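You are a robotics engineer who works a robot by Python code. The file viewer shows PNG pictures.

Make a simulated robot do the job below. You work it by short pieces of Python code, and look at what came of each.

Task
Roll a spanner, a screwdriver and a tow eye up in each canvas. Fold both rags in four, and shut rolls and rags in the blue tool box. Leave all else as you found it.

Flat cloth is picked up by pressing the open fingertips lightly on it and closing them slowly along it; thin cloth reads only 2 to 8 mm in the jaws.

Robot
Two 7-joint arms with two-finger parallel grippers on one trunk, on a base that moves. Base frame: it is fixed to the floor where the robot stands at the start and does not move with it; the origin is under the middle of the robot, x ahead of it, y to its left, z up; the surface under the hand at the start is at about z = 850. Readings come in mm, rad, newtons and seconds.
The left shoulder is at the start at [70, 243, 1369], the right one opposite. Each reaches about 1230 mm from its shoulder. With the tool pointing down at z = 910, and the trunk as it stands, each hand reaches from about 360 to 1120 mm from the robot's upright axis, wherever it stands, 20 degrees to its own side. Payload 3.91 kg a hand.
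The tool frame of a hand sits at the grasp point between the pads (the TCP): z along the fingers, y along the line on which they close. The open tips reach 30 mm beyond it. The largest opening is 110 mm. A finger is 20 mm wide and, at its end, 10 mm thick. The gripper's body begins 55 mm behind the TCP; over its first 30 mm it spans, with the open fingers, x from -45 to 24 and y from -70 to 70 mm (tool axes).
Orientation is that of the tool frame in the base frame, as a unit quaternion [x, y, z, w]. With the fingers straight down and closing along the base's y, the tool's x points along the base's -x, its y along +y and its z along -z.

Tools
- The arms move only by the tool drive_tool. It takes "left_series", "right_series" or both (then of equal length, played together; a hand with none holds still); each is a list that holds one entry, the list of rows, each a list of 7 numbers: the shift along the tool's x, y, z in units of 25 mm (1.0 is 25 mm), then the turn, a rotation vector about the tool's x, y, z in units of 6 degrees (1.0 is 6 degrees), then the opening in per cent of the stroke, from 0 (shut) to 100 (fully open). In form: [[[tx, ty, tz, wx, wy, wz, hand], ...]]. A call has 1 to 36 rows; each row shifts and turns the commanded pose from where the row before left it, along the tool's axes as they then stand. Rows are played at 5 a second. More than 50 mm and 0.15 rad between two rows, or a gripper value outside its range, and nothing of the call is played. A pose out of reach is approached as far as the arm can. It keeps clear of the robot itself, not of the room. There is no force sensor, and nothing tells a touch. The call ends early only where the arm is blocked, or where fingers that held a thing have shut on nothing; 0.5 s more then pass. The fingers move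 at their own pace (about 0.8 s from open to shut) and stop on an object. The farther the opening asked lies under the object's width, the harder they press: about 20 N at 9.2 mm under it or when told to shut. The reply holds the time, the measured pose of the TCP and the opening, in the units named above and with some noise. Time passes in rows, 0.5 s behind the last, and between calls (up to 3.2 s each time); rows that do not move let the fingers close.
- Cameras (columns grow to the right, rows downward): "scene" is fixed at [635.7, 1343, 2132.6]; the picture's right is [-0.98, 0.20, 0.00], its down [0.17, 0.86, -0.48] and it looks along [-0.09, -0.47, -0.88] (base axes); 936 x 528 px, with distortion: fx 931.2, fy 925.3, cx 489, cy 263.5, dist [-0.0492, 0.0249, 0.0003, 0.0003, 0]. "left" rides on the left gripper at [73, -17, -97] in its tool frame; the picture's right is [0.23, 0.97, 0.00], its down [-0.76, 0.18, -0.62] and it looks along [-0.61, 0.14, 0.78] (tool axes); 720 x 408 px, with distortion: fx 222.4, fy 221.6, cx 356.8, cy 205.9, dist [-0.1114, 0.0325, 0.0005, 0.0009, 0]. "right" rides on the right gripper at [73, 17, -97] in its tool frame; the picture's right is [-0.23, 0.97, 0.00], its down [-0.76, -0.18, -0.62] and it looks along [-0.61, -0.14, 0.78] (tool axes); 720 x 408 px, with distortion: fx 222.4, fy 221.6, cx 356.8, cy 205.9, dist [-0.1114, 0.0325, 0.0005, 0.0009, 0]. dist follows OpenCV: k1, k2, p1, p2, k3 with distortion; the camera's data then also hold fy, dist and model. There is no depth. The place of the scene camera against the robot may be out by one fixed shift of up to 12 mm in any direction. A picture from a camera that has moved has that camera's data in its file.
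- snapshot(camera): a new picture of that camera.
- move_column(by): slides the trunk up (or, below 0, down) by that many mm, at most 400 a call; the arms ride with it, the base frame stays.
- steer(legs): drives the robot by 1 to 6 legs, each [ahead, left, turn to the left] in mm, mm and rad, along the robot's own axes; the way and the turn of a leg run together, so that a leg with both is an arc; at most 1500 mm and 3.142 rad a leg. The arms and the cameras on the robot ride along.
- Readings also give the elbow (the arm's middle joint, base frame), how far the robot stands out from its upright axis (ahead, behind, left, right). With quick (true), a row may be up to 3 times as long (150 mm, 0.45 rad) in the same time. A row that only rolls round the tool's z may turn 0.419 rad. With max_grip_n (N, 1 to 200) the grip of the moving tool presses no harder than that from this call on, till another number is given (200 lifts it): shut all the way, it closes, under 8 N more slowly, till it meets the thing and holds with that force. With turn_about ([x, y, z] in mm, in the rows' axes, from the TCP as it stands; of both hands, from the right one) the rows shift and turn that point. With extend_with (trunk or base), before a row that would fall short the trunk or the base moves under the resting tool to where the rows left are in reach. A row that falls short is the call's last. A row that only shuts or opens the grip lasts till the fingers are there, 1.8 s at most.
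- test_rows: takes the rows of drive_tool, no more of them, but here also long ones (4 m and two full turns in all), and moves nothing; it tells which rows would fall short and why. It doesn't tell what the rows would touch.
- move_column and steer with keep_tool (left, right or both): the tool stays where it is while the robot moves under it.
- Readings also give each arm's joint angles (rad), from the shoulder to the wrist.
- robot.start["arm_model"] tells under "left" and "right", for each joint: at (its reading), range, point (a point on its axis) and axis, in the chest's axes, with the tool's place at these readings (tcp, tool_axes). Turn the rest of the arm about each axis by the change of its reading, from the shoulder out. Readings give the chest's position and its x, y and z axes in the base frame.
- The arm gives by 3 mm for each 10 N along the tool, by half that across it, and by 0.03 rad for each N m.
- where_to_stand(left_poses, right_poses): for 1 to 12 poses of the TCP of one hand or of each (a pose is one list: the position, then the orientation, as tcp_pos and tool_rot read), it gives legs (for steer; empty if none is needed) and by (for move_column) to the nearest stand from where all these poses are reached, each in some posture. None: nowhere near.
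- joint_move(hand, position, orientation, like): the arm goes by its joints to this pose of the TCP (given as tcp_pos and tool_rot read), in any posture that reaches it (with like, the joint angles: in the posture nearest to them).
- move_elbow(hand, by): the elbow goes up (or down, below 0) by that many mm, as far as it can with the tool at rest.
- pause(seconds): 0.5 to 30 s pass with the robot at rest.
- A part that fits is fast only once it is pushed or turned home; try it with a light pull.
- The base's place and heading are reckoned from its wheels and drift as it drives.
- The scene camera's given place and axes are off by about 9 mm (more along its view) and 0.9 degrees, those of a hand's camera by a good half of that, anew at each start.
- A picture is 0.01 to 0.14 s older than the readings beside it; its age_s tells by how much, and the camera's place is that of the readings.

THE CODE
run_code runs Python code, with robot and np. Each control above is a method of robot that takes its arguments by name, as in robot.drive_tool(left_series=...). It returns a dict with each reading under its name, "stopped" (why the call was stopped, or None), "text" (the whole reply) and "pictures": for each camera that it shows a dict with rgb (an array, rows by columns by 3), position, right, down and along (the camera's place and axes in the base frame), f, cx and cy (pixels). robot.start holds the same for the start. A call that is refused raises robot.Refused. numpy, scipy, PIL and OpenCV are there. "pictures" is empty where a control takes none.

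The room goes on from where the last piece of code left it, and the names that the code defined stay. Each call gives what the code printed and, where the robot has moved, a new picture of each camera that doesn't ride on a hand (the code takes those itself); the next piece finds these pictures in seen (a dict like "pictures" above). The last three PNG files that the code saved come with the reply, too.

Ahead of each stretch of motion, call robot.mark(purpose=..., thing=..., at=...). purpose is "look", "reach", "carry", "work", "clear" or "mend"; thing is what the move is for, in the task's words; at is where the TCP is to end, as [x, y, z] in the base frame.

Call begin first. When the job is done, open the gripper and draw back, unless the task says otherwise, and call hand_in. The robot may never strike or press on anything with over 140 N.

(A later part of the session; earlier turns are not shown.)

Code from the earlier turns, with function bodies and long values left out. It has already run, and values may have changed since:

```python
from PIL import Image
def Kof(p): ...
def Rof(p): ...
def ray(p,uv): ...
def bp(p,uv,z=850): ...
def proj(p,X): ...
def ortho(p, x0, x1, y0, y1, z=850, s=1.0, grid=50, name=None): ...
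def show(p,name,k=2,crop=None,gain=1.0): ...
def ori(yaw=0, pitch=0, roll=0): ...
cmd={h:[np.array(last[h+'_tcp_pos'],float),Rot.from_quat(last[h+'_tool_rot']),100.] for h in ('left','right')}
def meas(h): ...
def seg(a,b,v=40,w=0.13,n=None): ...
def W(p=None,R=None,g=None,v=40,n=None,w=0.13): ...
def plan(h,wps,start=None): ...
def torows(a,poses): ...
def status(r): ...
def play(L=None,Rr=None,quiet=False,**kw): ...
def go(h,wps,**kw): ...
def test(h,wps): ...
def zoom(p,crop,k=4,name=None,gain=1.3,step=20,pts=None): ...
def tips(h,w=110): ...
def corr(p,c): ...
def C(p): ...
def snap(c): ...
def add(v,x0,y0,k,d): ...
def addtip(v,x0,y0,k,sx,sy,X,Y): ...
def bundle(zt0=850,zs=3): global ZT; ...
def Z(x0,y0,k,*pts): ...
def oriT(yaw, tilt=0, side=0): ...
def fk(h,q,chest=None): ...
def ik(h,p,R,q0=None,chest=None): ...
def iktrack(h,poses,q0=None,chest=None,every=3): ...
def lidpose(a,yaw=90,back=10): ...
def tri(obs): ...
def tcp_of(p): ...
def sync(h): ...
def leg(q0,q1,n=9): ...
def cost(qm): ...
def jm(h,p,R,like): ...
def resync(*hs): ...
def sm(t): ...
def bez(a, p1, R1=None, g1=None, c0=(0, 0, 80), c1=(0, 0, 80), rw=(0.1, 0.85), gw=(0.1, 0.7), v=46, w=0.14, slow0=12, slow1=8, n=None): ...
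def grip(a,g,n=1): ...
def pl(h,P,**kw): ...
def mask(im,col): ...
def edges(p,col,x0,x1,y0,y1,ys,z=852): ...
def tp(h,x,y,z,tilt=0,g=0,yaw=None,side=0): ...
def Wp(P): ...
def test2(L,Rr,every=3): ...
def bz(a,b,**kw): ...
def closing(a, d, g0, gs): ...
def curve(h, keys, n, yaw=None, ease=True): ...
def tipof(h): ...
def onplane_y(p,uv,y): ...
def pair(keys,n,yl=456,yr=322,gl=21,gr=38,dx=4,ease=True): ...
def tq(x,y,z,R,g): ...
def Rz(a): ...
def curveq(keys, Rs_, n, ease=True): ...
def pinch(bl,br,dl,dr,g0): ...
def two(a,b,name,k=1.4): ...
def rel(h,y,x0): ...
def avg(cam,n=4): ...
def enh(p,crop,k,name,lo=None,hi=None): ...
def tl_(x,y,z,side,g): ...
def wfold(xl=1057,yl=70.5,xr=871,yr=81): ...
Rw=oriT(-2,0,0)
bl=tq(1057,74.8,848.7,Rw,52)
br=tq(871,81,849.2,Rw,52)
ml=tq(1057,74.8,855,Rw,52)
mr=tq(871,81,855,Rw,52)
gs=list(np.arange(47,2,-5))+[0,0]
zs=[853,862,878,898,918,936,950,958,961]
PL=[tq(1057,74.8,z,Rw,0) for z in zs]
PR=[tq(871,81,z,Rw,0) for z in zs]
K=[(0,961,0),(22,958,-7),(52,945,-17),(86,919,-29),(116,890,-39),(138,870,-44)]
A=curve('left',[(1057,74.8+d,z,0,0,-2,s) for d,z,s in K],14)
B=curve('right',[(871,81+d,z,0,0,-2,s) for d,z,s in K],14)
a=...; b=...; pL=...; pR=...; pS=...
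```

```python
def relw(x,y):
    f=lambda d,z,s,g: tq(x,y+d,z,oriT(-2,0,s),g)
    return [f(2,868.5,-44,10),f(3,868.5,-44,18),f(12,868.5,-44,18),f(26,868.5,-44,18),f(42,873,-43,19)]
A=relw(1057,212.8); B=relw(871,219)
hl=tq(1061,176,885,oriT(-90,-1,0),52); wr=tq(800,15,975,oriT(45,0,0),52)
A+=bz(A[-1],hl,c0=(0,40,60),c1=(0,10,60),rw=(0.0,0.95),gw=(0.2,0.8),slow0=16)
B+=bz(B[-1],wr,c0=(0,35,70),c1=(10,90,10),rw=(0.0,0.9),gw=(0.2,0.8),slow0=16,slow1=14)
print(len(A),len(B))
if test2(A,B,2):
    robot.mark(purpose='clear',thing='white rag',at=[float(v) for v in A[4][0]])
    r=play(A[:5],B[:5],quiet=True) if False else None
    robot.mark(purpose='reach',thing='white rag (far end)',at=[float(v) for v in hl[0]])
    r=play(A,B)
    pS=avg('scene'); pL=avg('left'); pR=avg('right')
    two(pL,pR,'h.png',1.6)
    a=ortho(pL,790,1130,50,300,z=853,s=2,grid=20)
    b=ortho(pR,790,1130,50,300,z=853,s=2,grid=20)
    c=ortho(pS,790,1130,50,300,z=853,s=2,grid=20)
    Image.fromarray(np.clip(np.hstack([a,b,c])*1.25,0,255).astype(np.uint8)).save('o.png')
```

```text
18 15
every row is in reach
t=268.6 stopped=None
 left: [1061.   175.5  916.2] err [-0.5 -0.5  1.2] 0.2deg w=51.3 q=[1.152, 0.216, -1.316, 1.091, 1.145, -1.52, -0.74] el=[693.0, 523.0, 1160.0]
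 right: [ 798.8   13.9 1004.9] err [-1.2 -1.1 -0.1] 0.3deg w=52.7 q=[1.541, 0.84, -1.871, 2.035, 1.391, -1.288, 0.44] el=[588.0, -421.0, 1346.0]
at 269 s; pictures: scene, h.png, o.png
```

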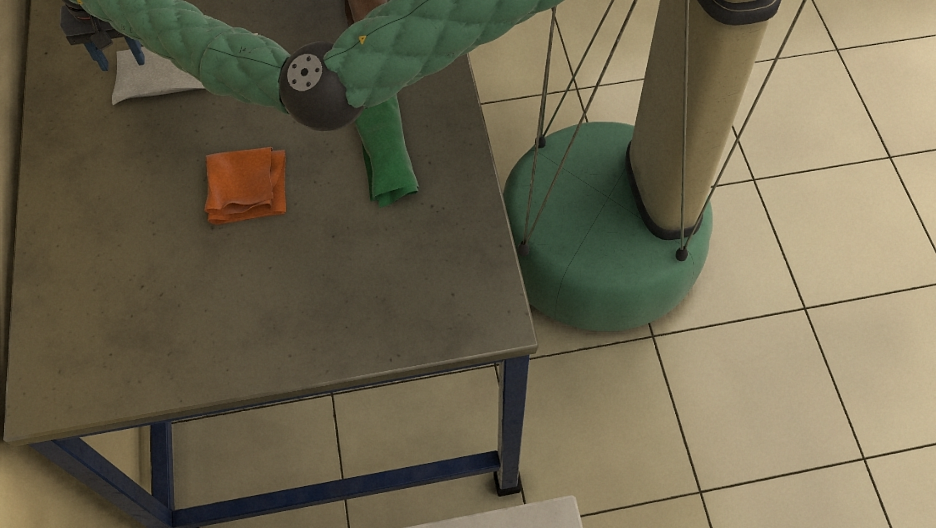

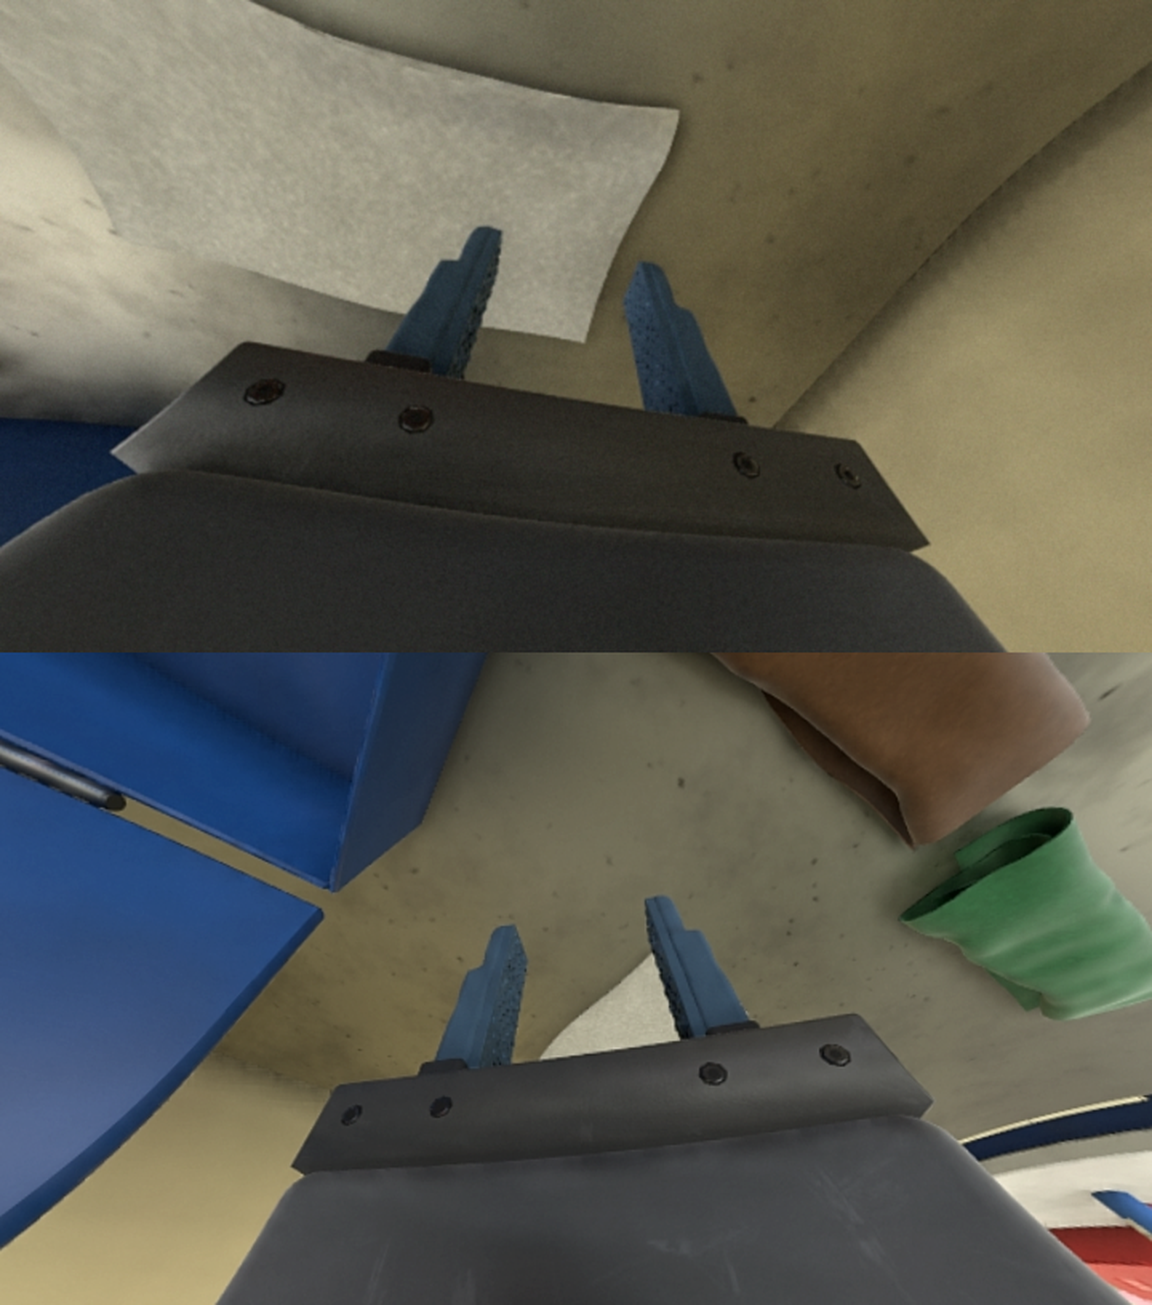

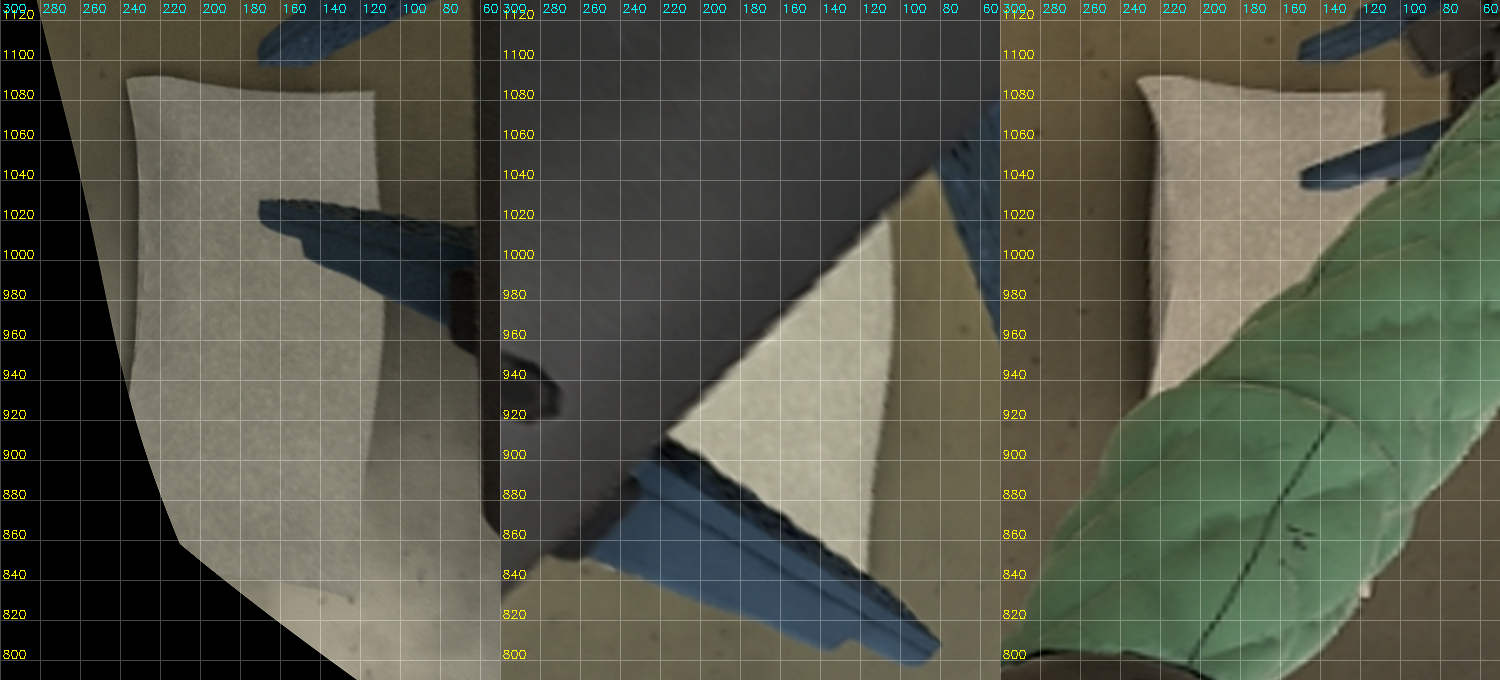

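```python
Rf=oriT(-90,-1,0)
b=tq(1063,173,848.8,Rf,52); m=tq(1063,173,855,Rf,52)
P=seg(cmd['left'],m,n=3)+seg(m,b,n=2)+[b]
P+=closing(b,(-1,0,0),52,list(np.arange(47,2,-5))+[0,0])
robot.mark(purpose='reach',thing='white rag (far end)',at=[float(v) for v in P[-1][0]])
r=pl('left',P,max_grip_n=20)
pS=avg('scene'); pL=avg('left')
zoom(pL,(200,20,520,240),4,'zl.png',1.6)
zoom(pS,(70,10,220,130),6,'zs.png',1.4)
```

```text
t=272.2 stopped=None
 left: [1037.   172.   881.8] err [-0.5 -1.   3. ] 0.2deg w=10.4 q=[1.117, 0.232, -1.346, 1.134, 1.129, -1.485, -0.703] el=[683.0, 532.0, 1141.0]
 right: [ 799.1   13.9 1004.5] err [-0.9 -1.1 -0.5] 0.3deg w=52.7 q=[1.541, 0.838, -1.871, 2.032, 1.393, -1.288, 0.438] el=[588.0, -421.0, 1346.0]
at 272 s; pictures: scene, zl.png, zs.png
```

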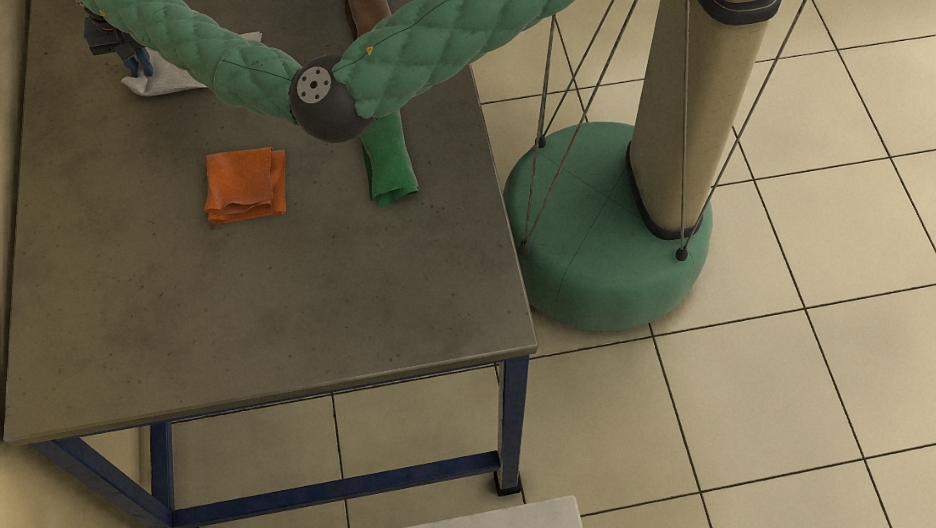

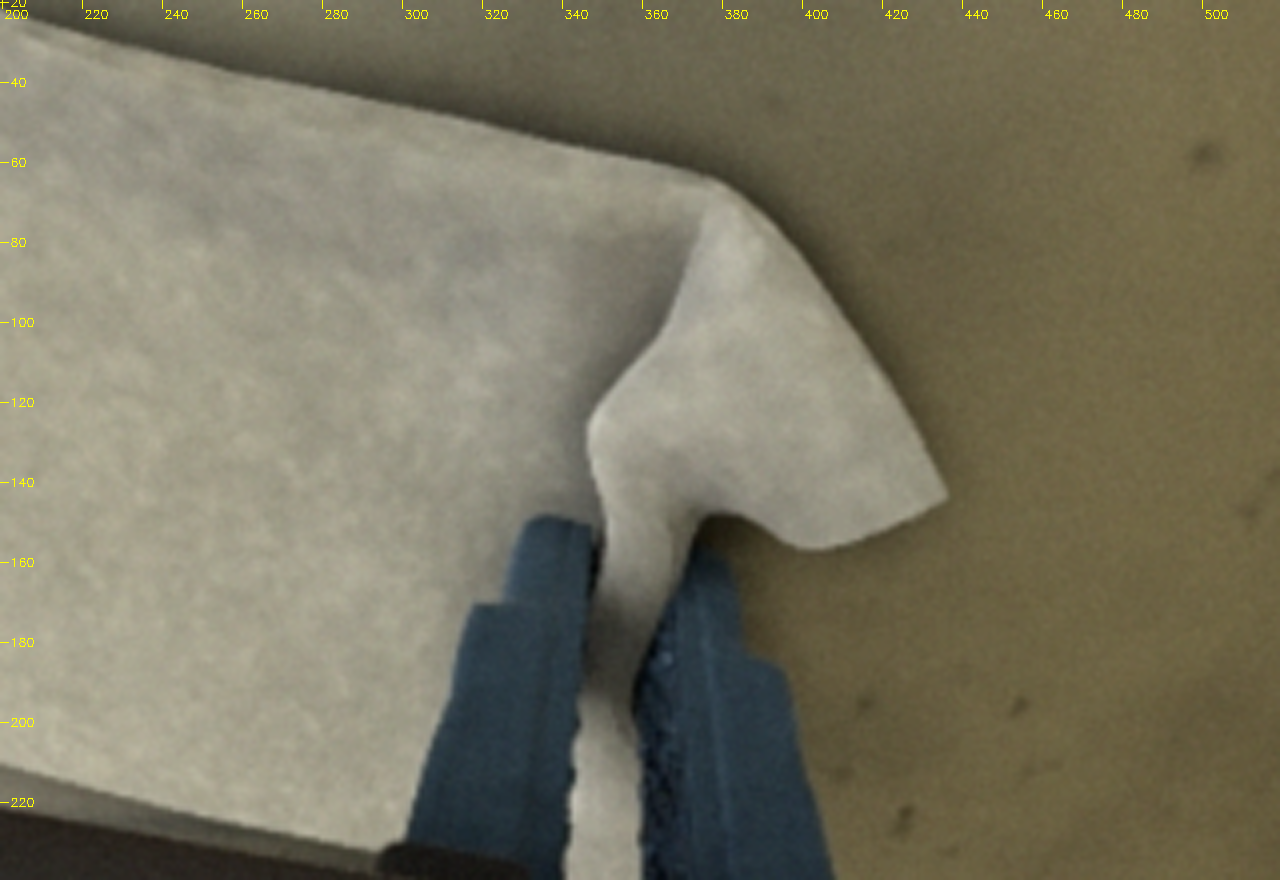

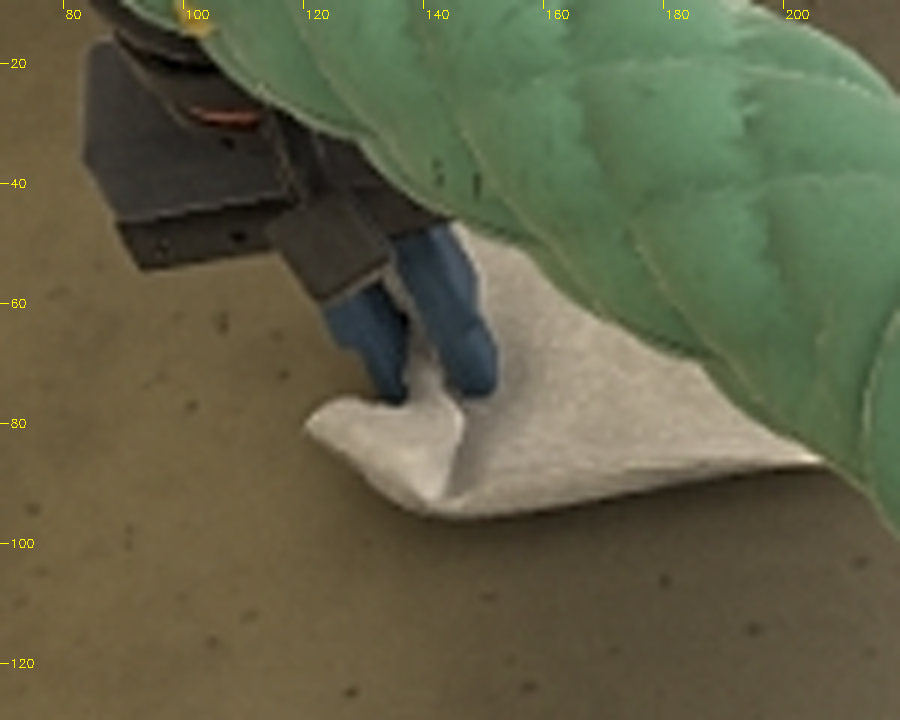

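```python
t0=tipof('left'); print(t0)
K=[(t0[0],t0[1],t0[2],-1,0),(1032,173,888,4,0),(1004,174,921,14,0),(960,176,932,26,0),(917,178,924,38,0),(892,180,905,46,0),(882,180,886,50,0)]
P=curve('left',K,15)
r=robot.test_rows(left_series=[torows(cmd['left'],P)]); print(r['text'])
if 'every row' in r['text']:
    robot.mark(purpose='work',thing='white rag (second fold)',at=[float(v) for v in P[-1][0]])
    r=pl('left',P)
    pS=avg('scene'); pL=avg('left'); pR=avg('right')
    zoom(pL,(200,20,520,240),4,'zl.png',1.6)
    a=ortho(pS,790,1020,70,280,z=853,s=3,grid=20)
    b=ortho(pL,790,1020,70,280,z=853,s=3,grid=20)
    Image.fromarray(np.clip(np.hstack([a,b])*1.3,0,255).astype(np.uint8)).save('o.png')
```

```text
[1037.   173.   848.8]
every row is in reach
t=275.6 stopped=None
 left: [858.2 179.2 907.1] err [-0.8 -0.8  1.8] 0.2deg w=4.0 q=[0.986, 0.499, -1.571, 1.922, 0.106, -1.421, -0.014] el=[610.0, 669.0, 1096.0]
 right: [ 799.2   14.1 1004.5] err [-0.8 -0.9 -0.5] 0.3deg w=52.7 q=[1.539, 0.838, -1.871, 2.03, 1.393, -1.286, 0.435] el=[588.0, -421.0, 1345.0]
at 276 s; pictures: scene, zl.png, o.png
```

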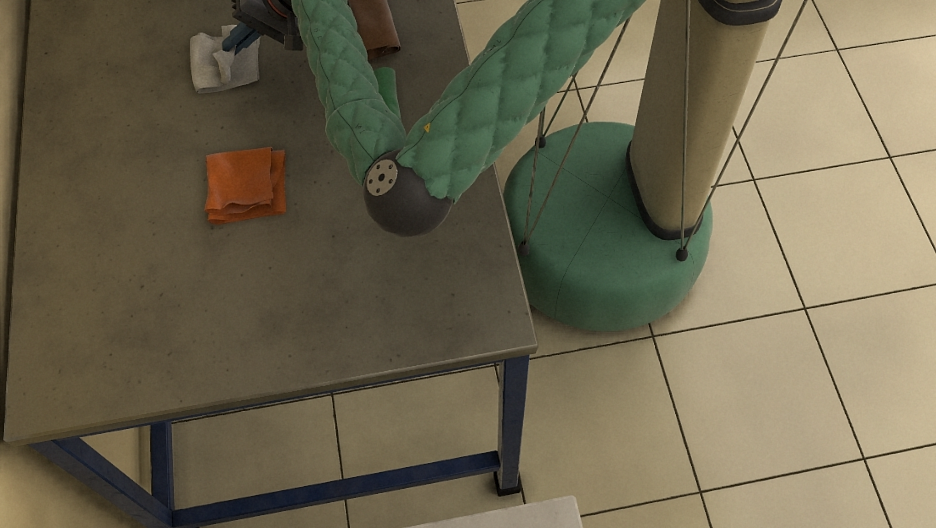

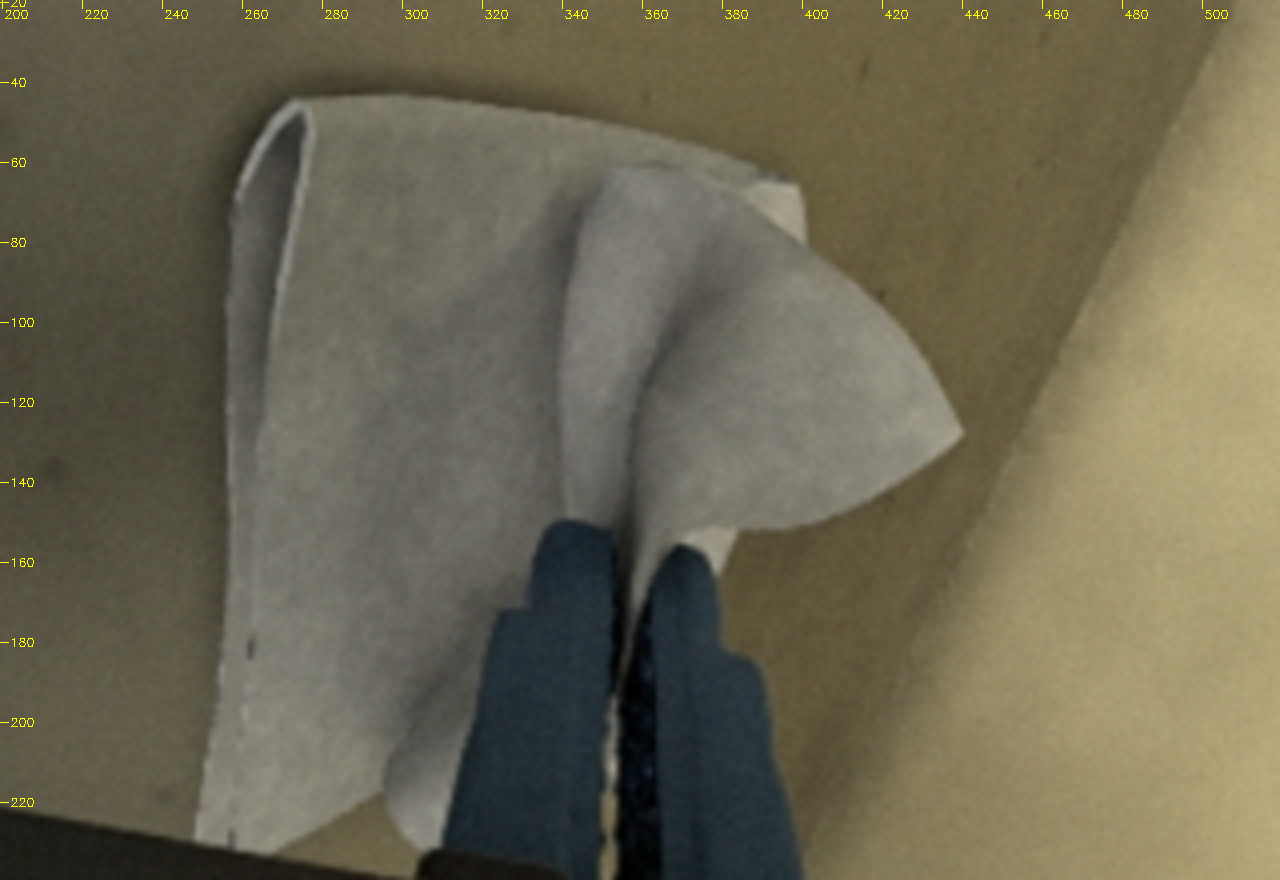

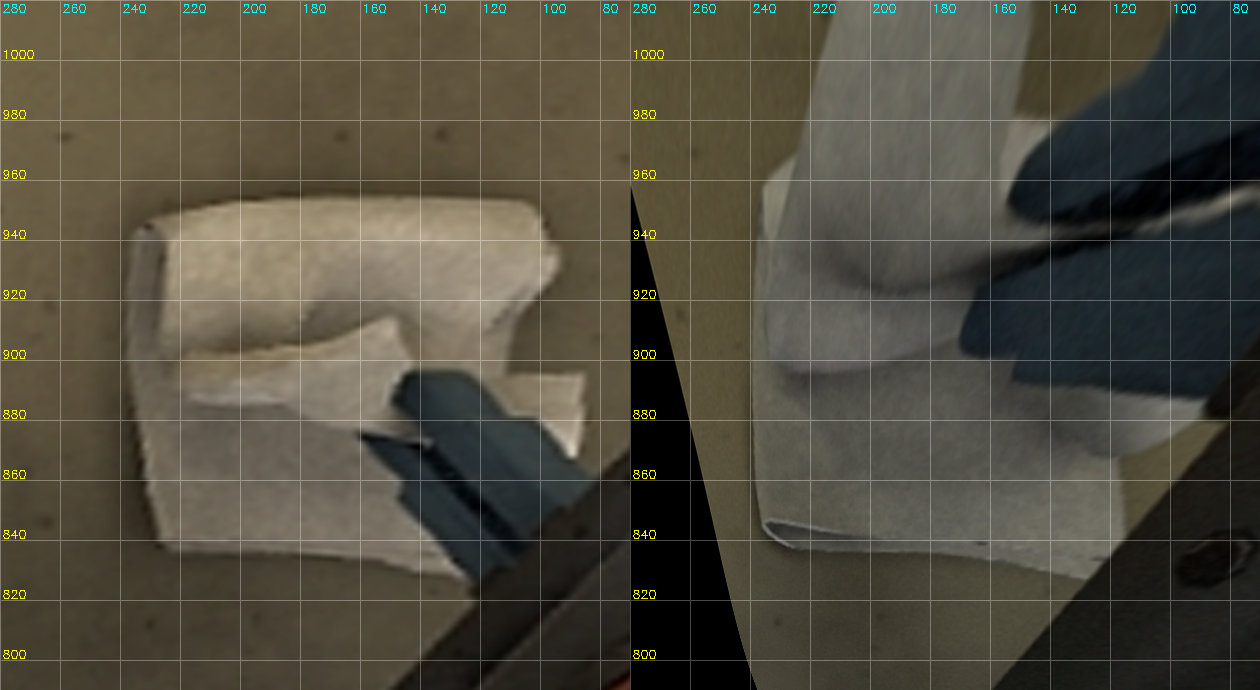

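```python
f=lambda x,z,t,g: tp('left',x,181,z,t,g)
P=[f(882,880,50,0),f(882,876,50,0),f(882,876,50,12),f(882,876.5,50,24),f(880,877,50,26)]
P+=curve('left',[(880,181,877,50,26),(856,181,876,46,24),(830,182,877,40,20),(812,186,898,30,12),(815,200,930,18,6)],10)
r=robot.test_rows(left_series=[torows(cmd['left'],P)]); print(r['text'])
if 'every row' in r['text']:
    robot.mark(purpose='clear',thing='white rag',at=[float(v) for v in P[-1][0]])
    r=pl('left',P)
    pS=avg('scene'); pL=avg('left'); pR=avg('right')
    zoom(pL,(260,60,520,260),5,'zl.png',1.6)
    a=ortho(pS,790,1020,70,280,z=855,s=3,grid=20)
    b=ortho(pL,790,1020,70,280,z=855,s=3,grid=20)
    Image.fromarray(np.clip(np.hstack([a,b])*1.3,0,255).astype(np.uint8)).save('o.png')
```

```text
every row is in reach
t=279.6 stopped=None
 left: [805.  198.8 960.1] err [-0.7 -1.2  1.6] 0.1deg w=6.1 q=[1.044, 0.536, -1.415, 1.993, 0.791, -1.581, -0.18] el=[620.0, 687.0, 1130.0]
 right: [ 799.1   14.  1004.5] err [-0.9 -1.  -0.5] 0.3deg w=52.7 q=[1.541, 0.84, -1.871, 2.03, 1.393, -1.286, 0.435] el=[588.0, -421.0, 1345.0]
at 280 s; pictures: scene, zl.png, o.png
```

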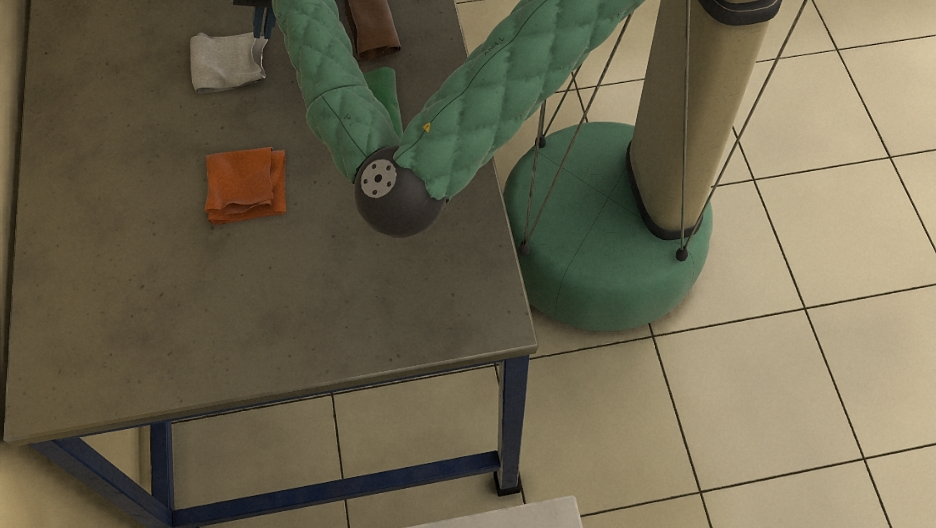

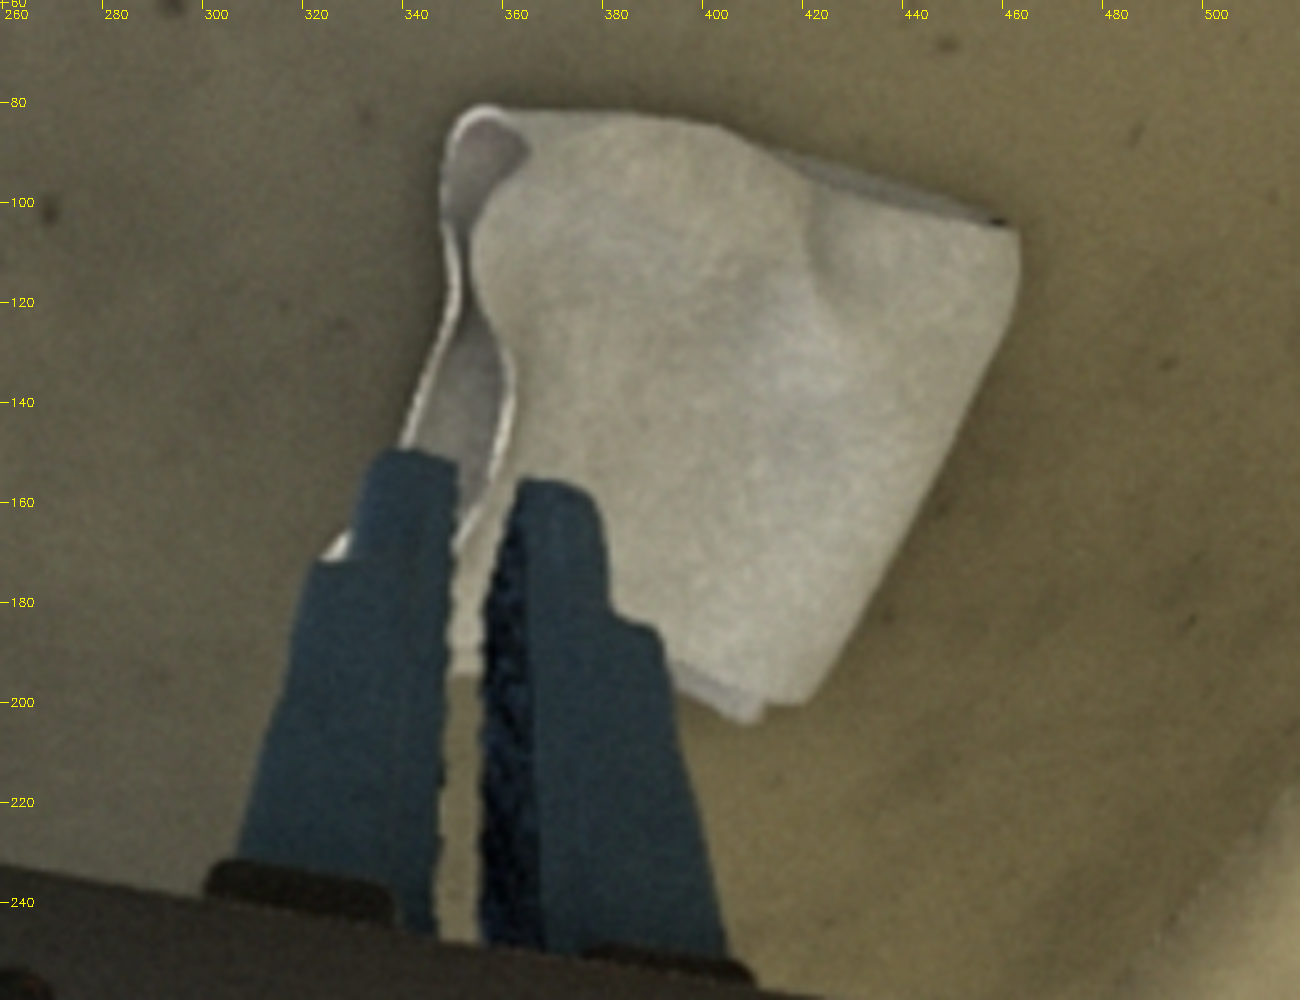

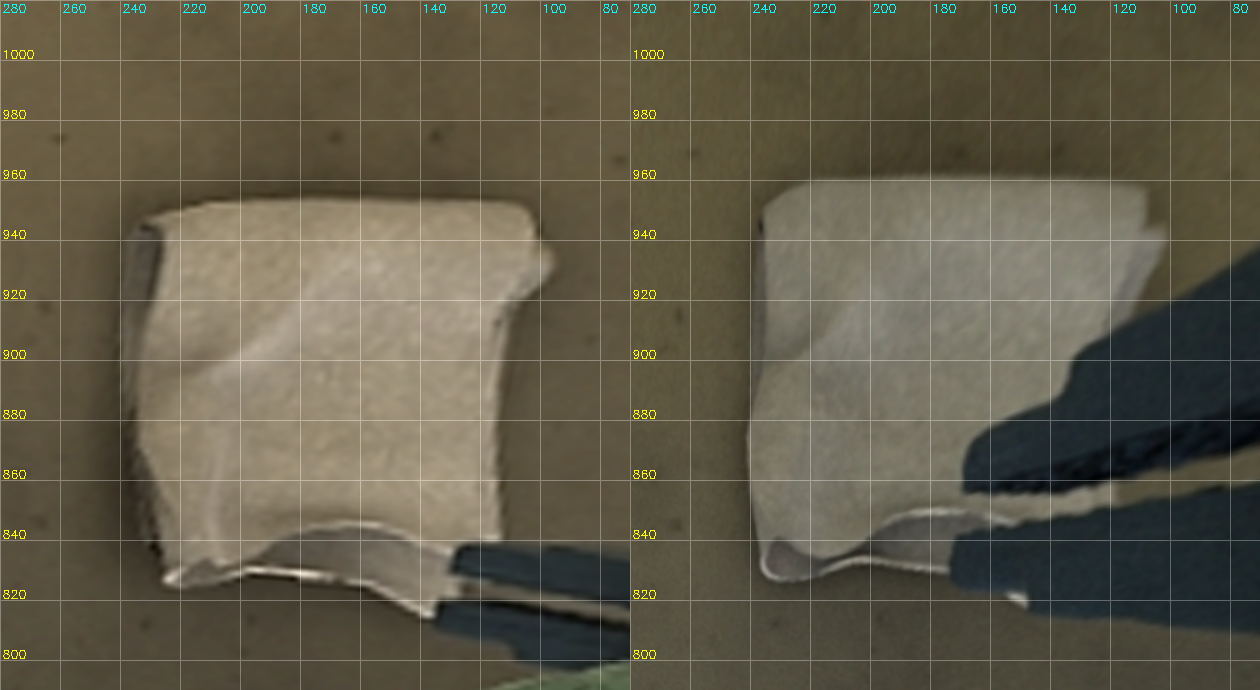

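```python
wl=tp('left',640,456,945,0,80)
hr=tq(930,174,893,oriT(90,-2,0),54)
A=bz(cmd['left'],wl,c0=(-30,60,20),c1=(30,-50,20),rw=(0.0,0.8),gw=(0.2,0.9),slow0=20,slow1=12)
B=[cmd['right']]*2+bz(cmd['right'],hr,c0=(20,40,0),c1=(0,-10,70),rw=(0.0,0.8),slow0=16)
n=max(len(A),len(B)); A2=A+[A[-1]]*(n-len(A)); B2=B+[B[-1]]*(n-len(B))
print([int(np.linalg.norm((a[0]-b[0])[:2])) for a,b in zip(A2,B2)])
if test2(A,B,2):
    robot.mark(purpose='reach',thing='white rag (folded)',at=[float(v) for v in hr[0]])
    r=play(A,B)
    pS=avg('scene'); pL=avg('left'); pR=avg('right')
    two(pL,pR,'h.png',1.6)
    a=ortho(pS,790,1020,70,280,z=860,s=3,grid=20)
    b=ortho(pR,790,1020,70,280,z=860,s=3,grid=20)
    Image.fromarray(np.clip(np.hstack([a,b])*1.3,0,255).astype(np.uint8)).save('o.png')
```

```text
[212, 251, 274, 300, 331, 366, 396, 408, 406, 405]
every row is in reach
t=282.8 stopped=None
 left: [639.2 455.1 976.1] err [-0.8 -0.9  1.1] 0.2deg w=79.6 q=[0.941, 1.103, -1.342, 2.349, 1.124, -1.522, -0.353] el=[426.0, 909.0, 1212.0]
 right: [930.6 172.6 922.7] err [-0.4 -1.4 -0.3] 0.2deg w=52.7 q=[1.442, 0.442, -1.857, 1.548, 1.478, -1.236, -0.435] el=[699.0, -242.0, 1292.0]
at 283 s; pictures: scene, h.png, o.png
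```

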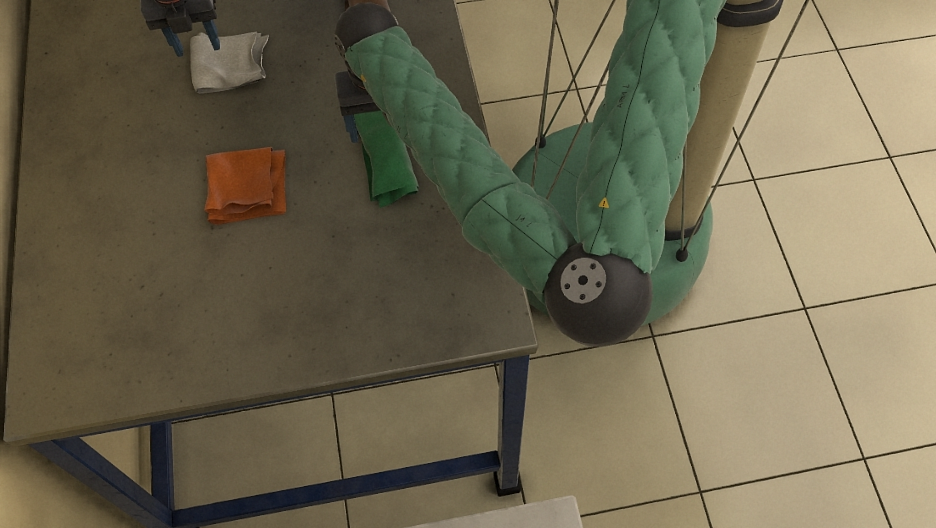

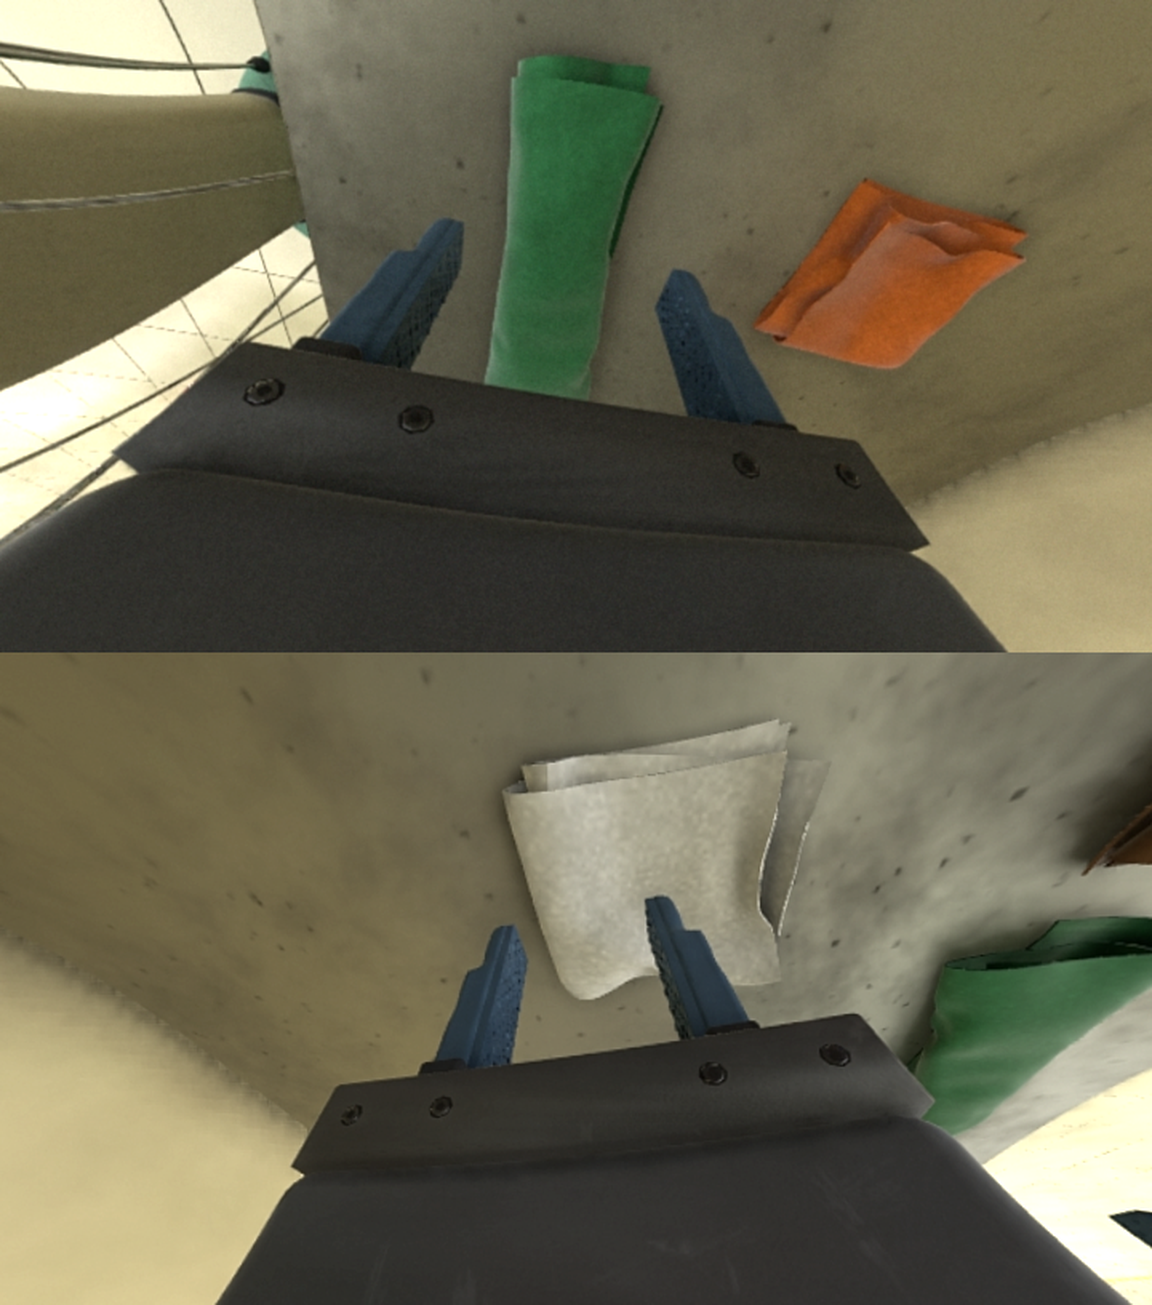

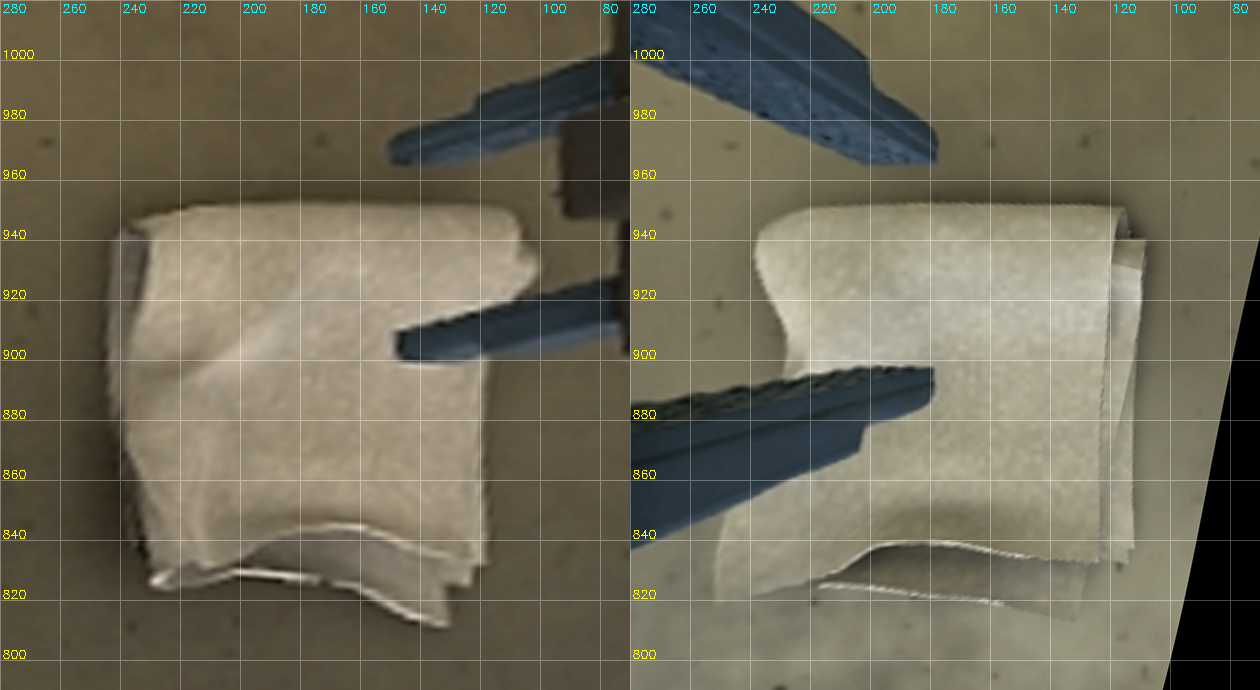

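```python
Rf=oriT(90,-2,0)
b=tq(928.5,176,849.8,Rf,58); m=tq(928.5,176,860,Rf,58)
u=Rf.apply([0,1,0]); u=u if u[0]<0 else -u; print(u)
P=seg(cmd['right'],m,n=3)+seg(m,b,n=2)+[b]
P+=closing(b,u*[1,1,0.5],58,list(np.arange(53,2,-5))+[0,0])
robot.mark(purpose='reach',thing='white rag (folded)',at=[float(v) for v in P[-1][0]])
r=pl('right',P,max_grip_n=20)
pS=avg('scene'); pR=avg('right')
zoom(pR,(220,20,540,240),4,'zr.png',1.3)
zoom(pS,(160,0,300,120),6,'zs.png',1.4)
```

```text
[-1.  0.  0.]
t=286.9 stopped=None
 left: [639.1 455.3 975.7] err [-0.9 -0.7  0.7] 0.2deg w=79.6 q=[0.939, 1.103, -1.342, 2.347, 1.124, -1.522, -0.353] el=[426.0, 908.0, 1212.0]
 right: [901.4 175.3 883.8] err [ 0.8 -0.7  3.5] 0.3deg w=7.7 q=[1.407, 0.443, -1.892, 1.581, 1.431, -1.192, -0.386] el=[696.0, -242.0, 1274.0]
at 287 s; pictures: scene, zr.png, zs.png
```

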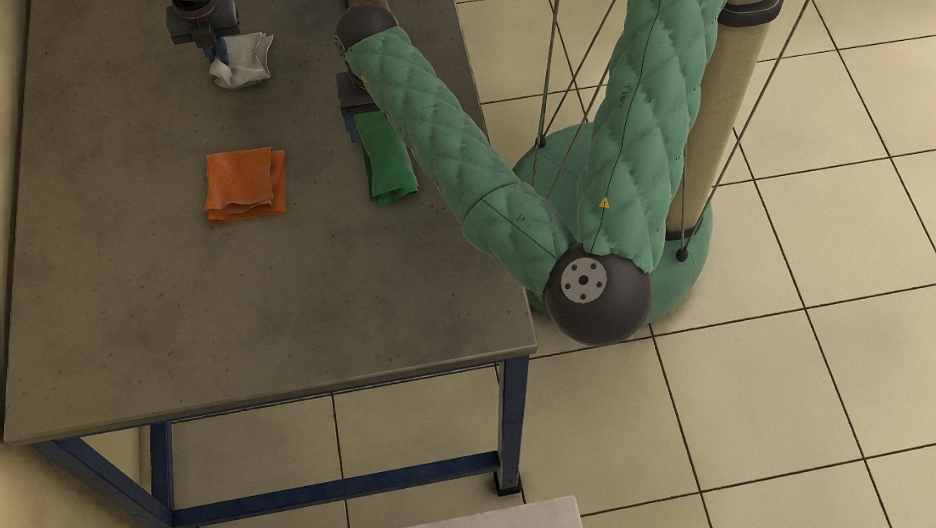

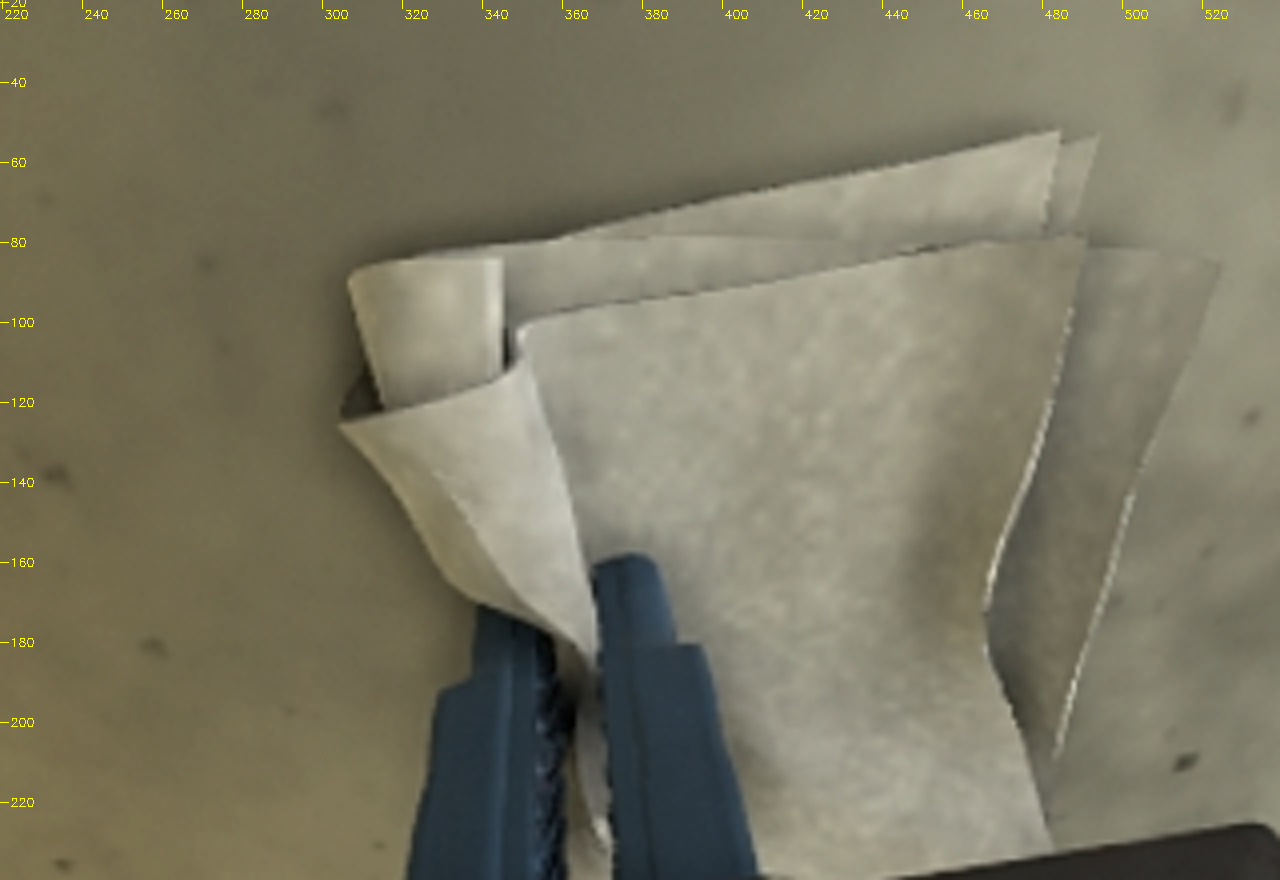

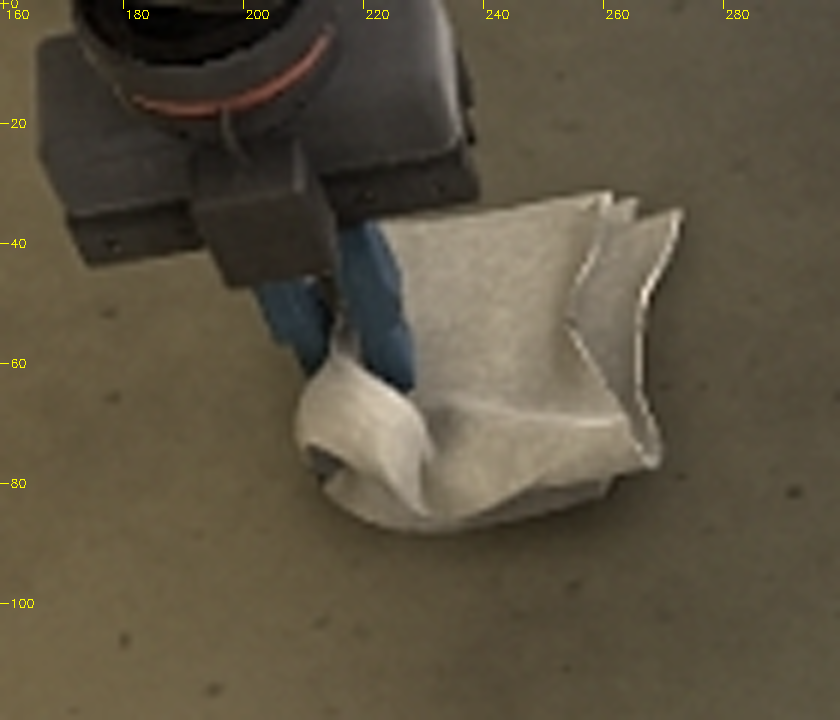

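```python
t0=tipof('right')
K=[(t0[0],t0[1],t0[2],-2,0),(895,176,885,-1,0),(878,172,935,0,0),(850,150,985,0,0)]
P=curve('right',K,8)
robot.mark(purpose='carry',thing='white rag (folded)',at=[660,-475,890])
r=pl('right',P)
pS=avg('scene'); pR=avg('right'); pL=avg('left')
zoom(pR,(220,20,540,240),4,'zr.png',1.3)
zoom(pS,(160,0,300,120),6,'zs.png',1.4)
```

```text
t=289.3 stopped=None
 left: [639.  455.1 975.8] err [-1.  -0.9  0.8] 0.2deg w=79.6 q=[0.939, 1.103, -1.342, 2.347, 1.124, -1.52, -0.354] el=[426.0, 909.0, 1212.0]
 right: [ 849.7  148.9 1015.5] err [-0.3 -1.1  0.5] 0.2deg w=4.9 q=[1.555, 0.572, -1.85, 1.852, 1.468, -1.297, -0.272] el=[675.0, -305.0, 1350.0]
at 290 s; pictures: scene, zr.png, zs.png
```

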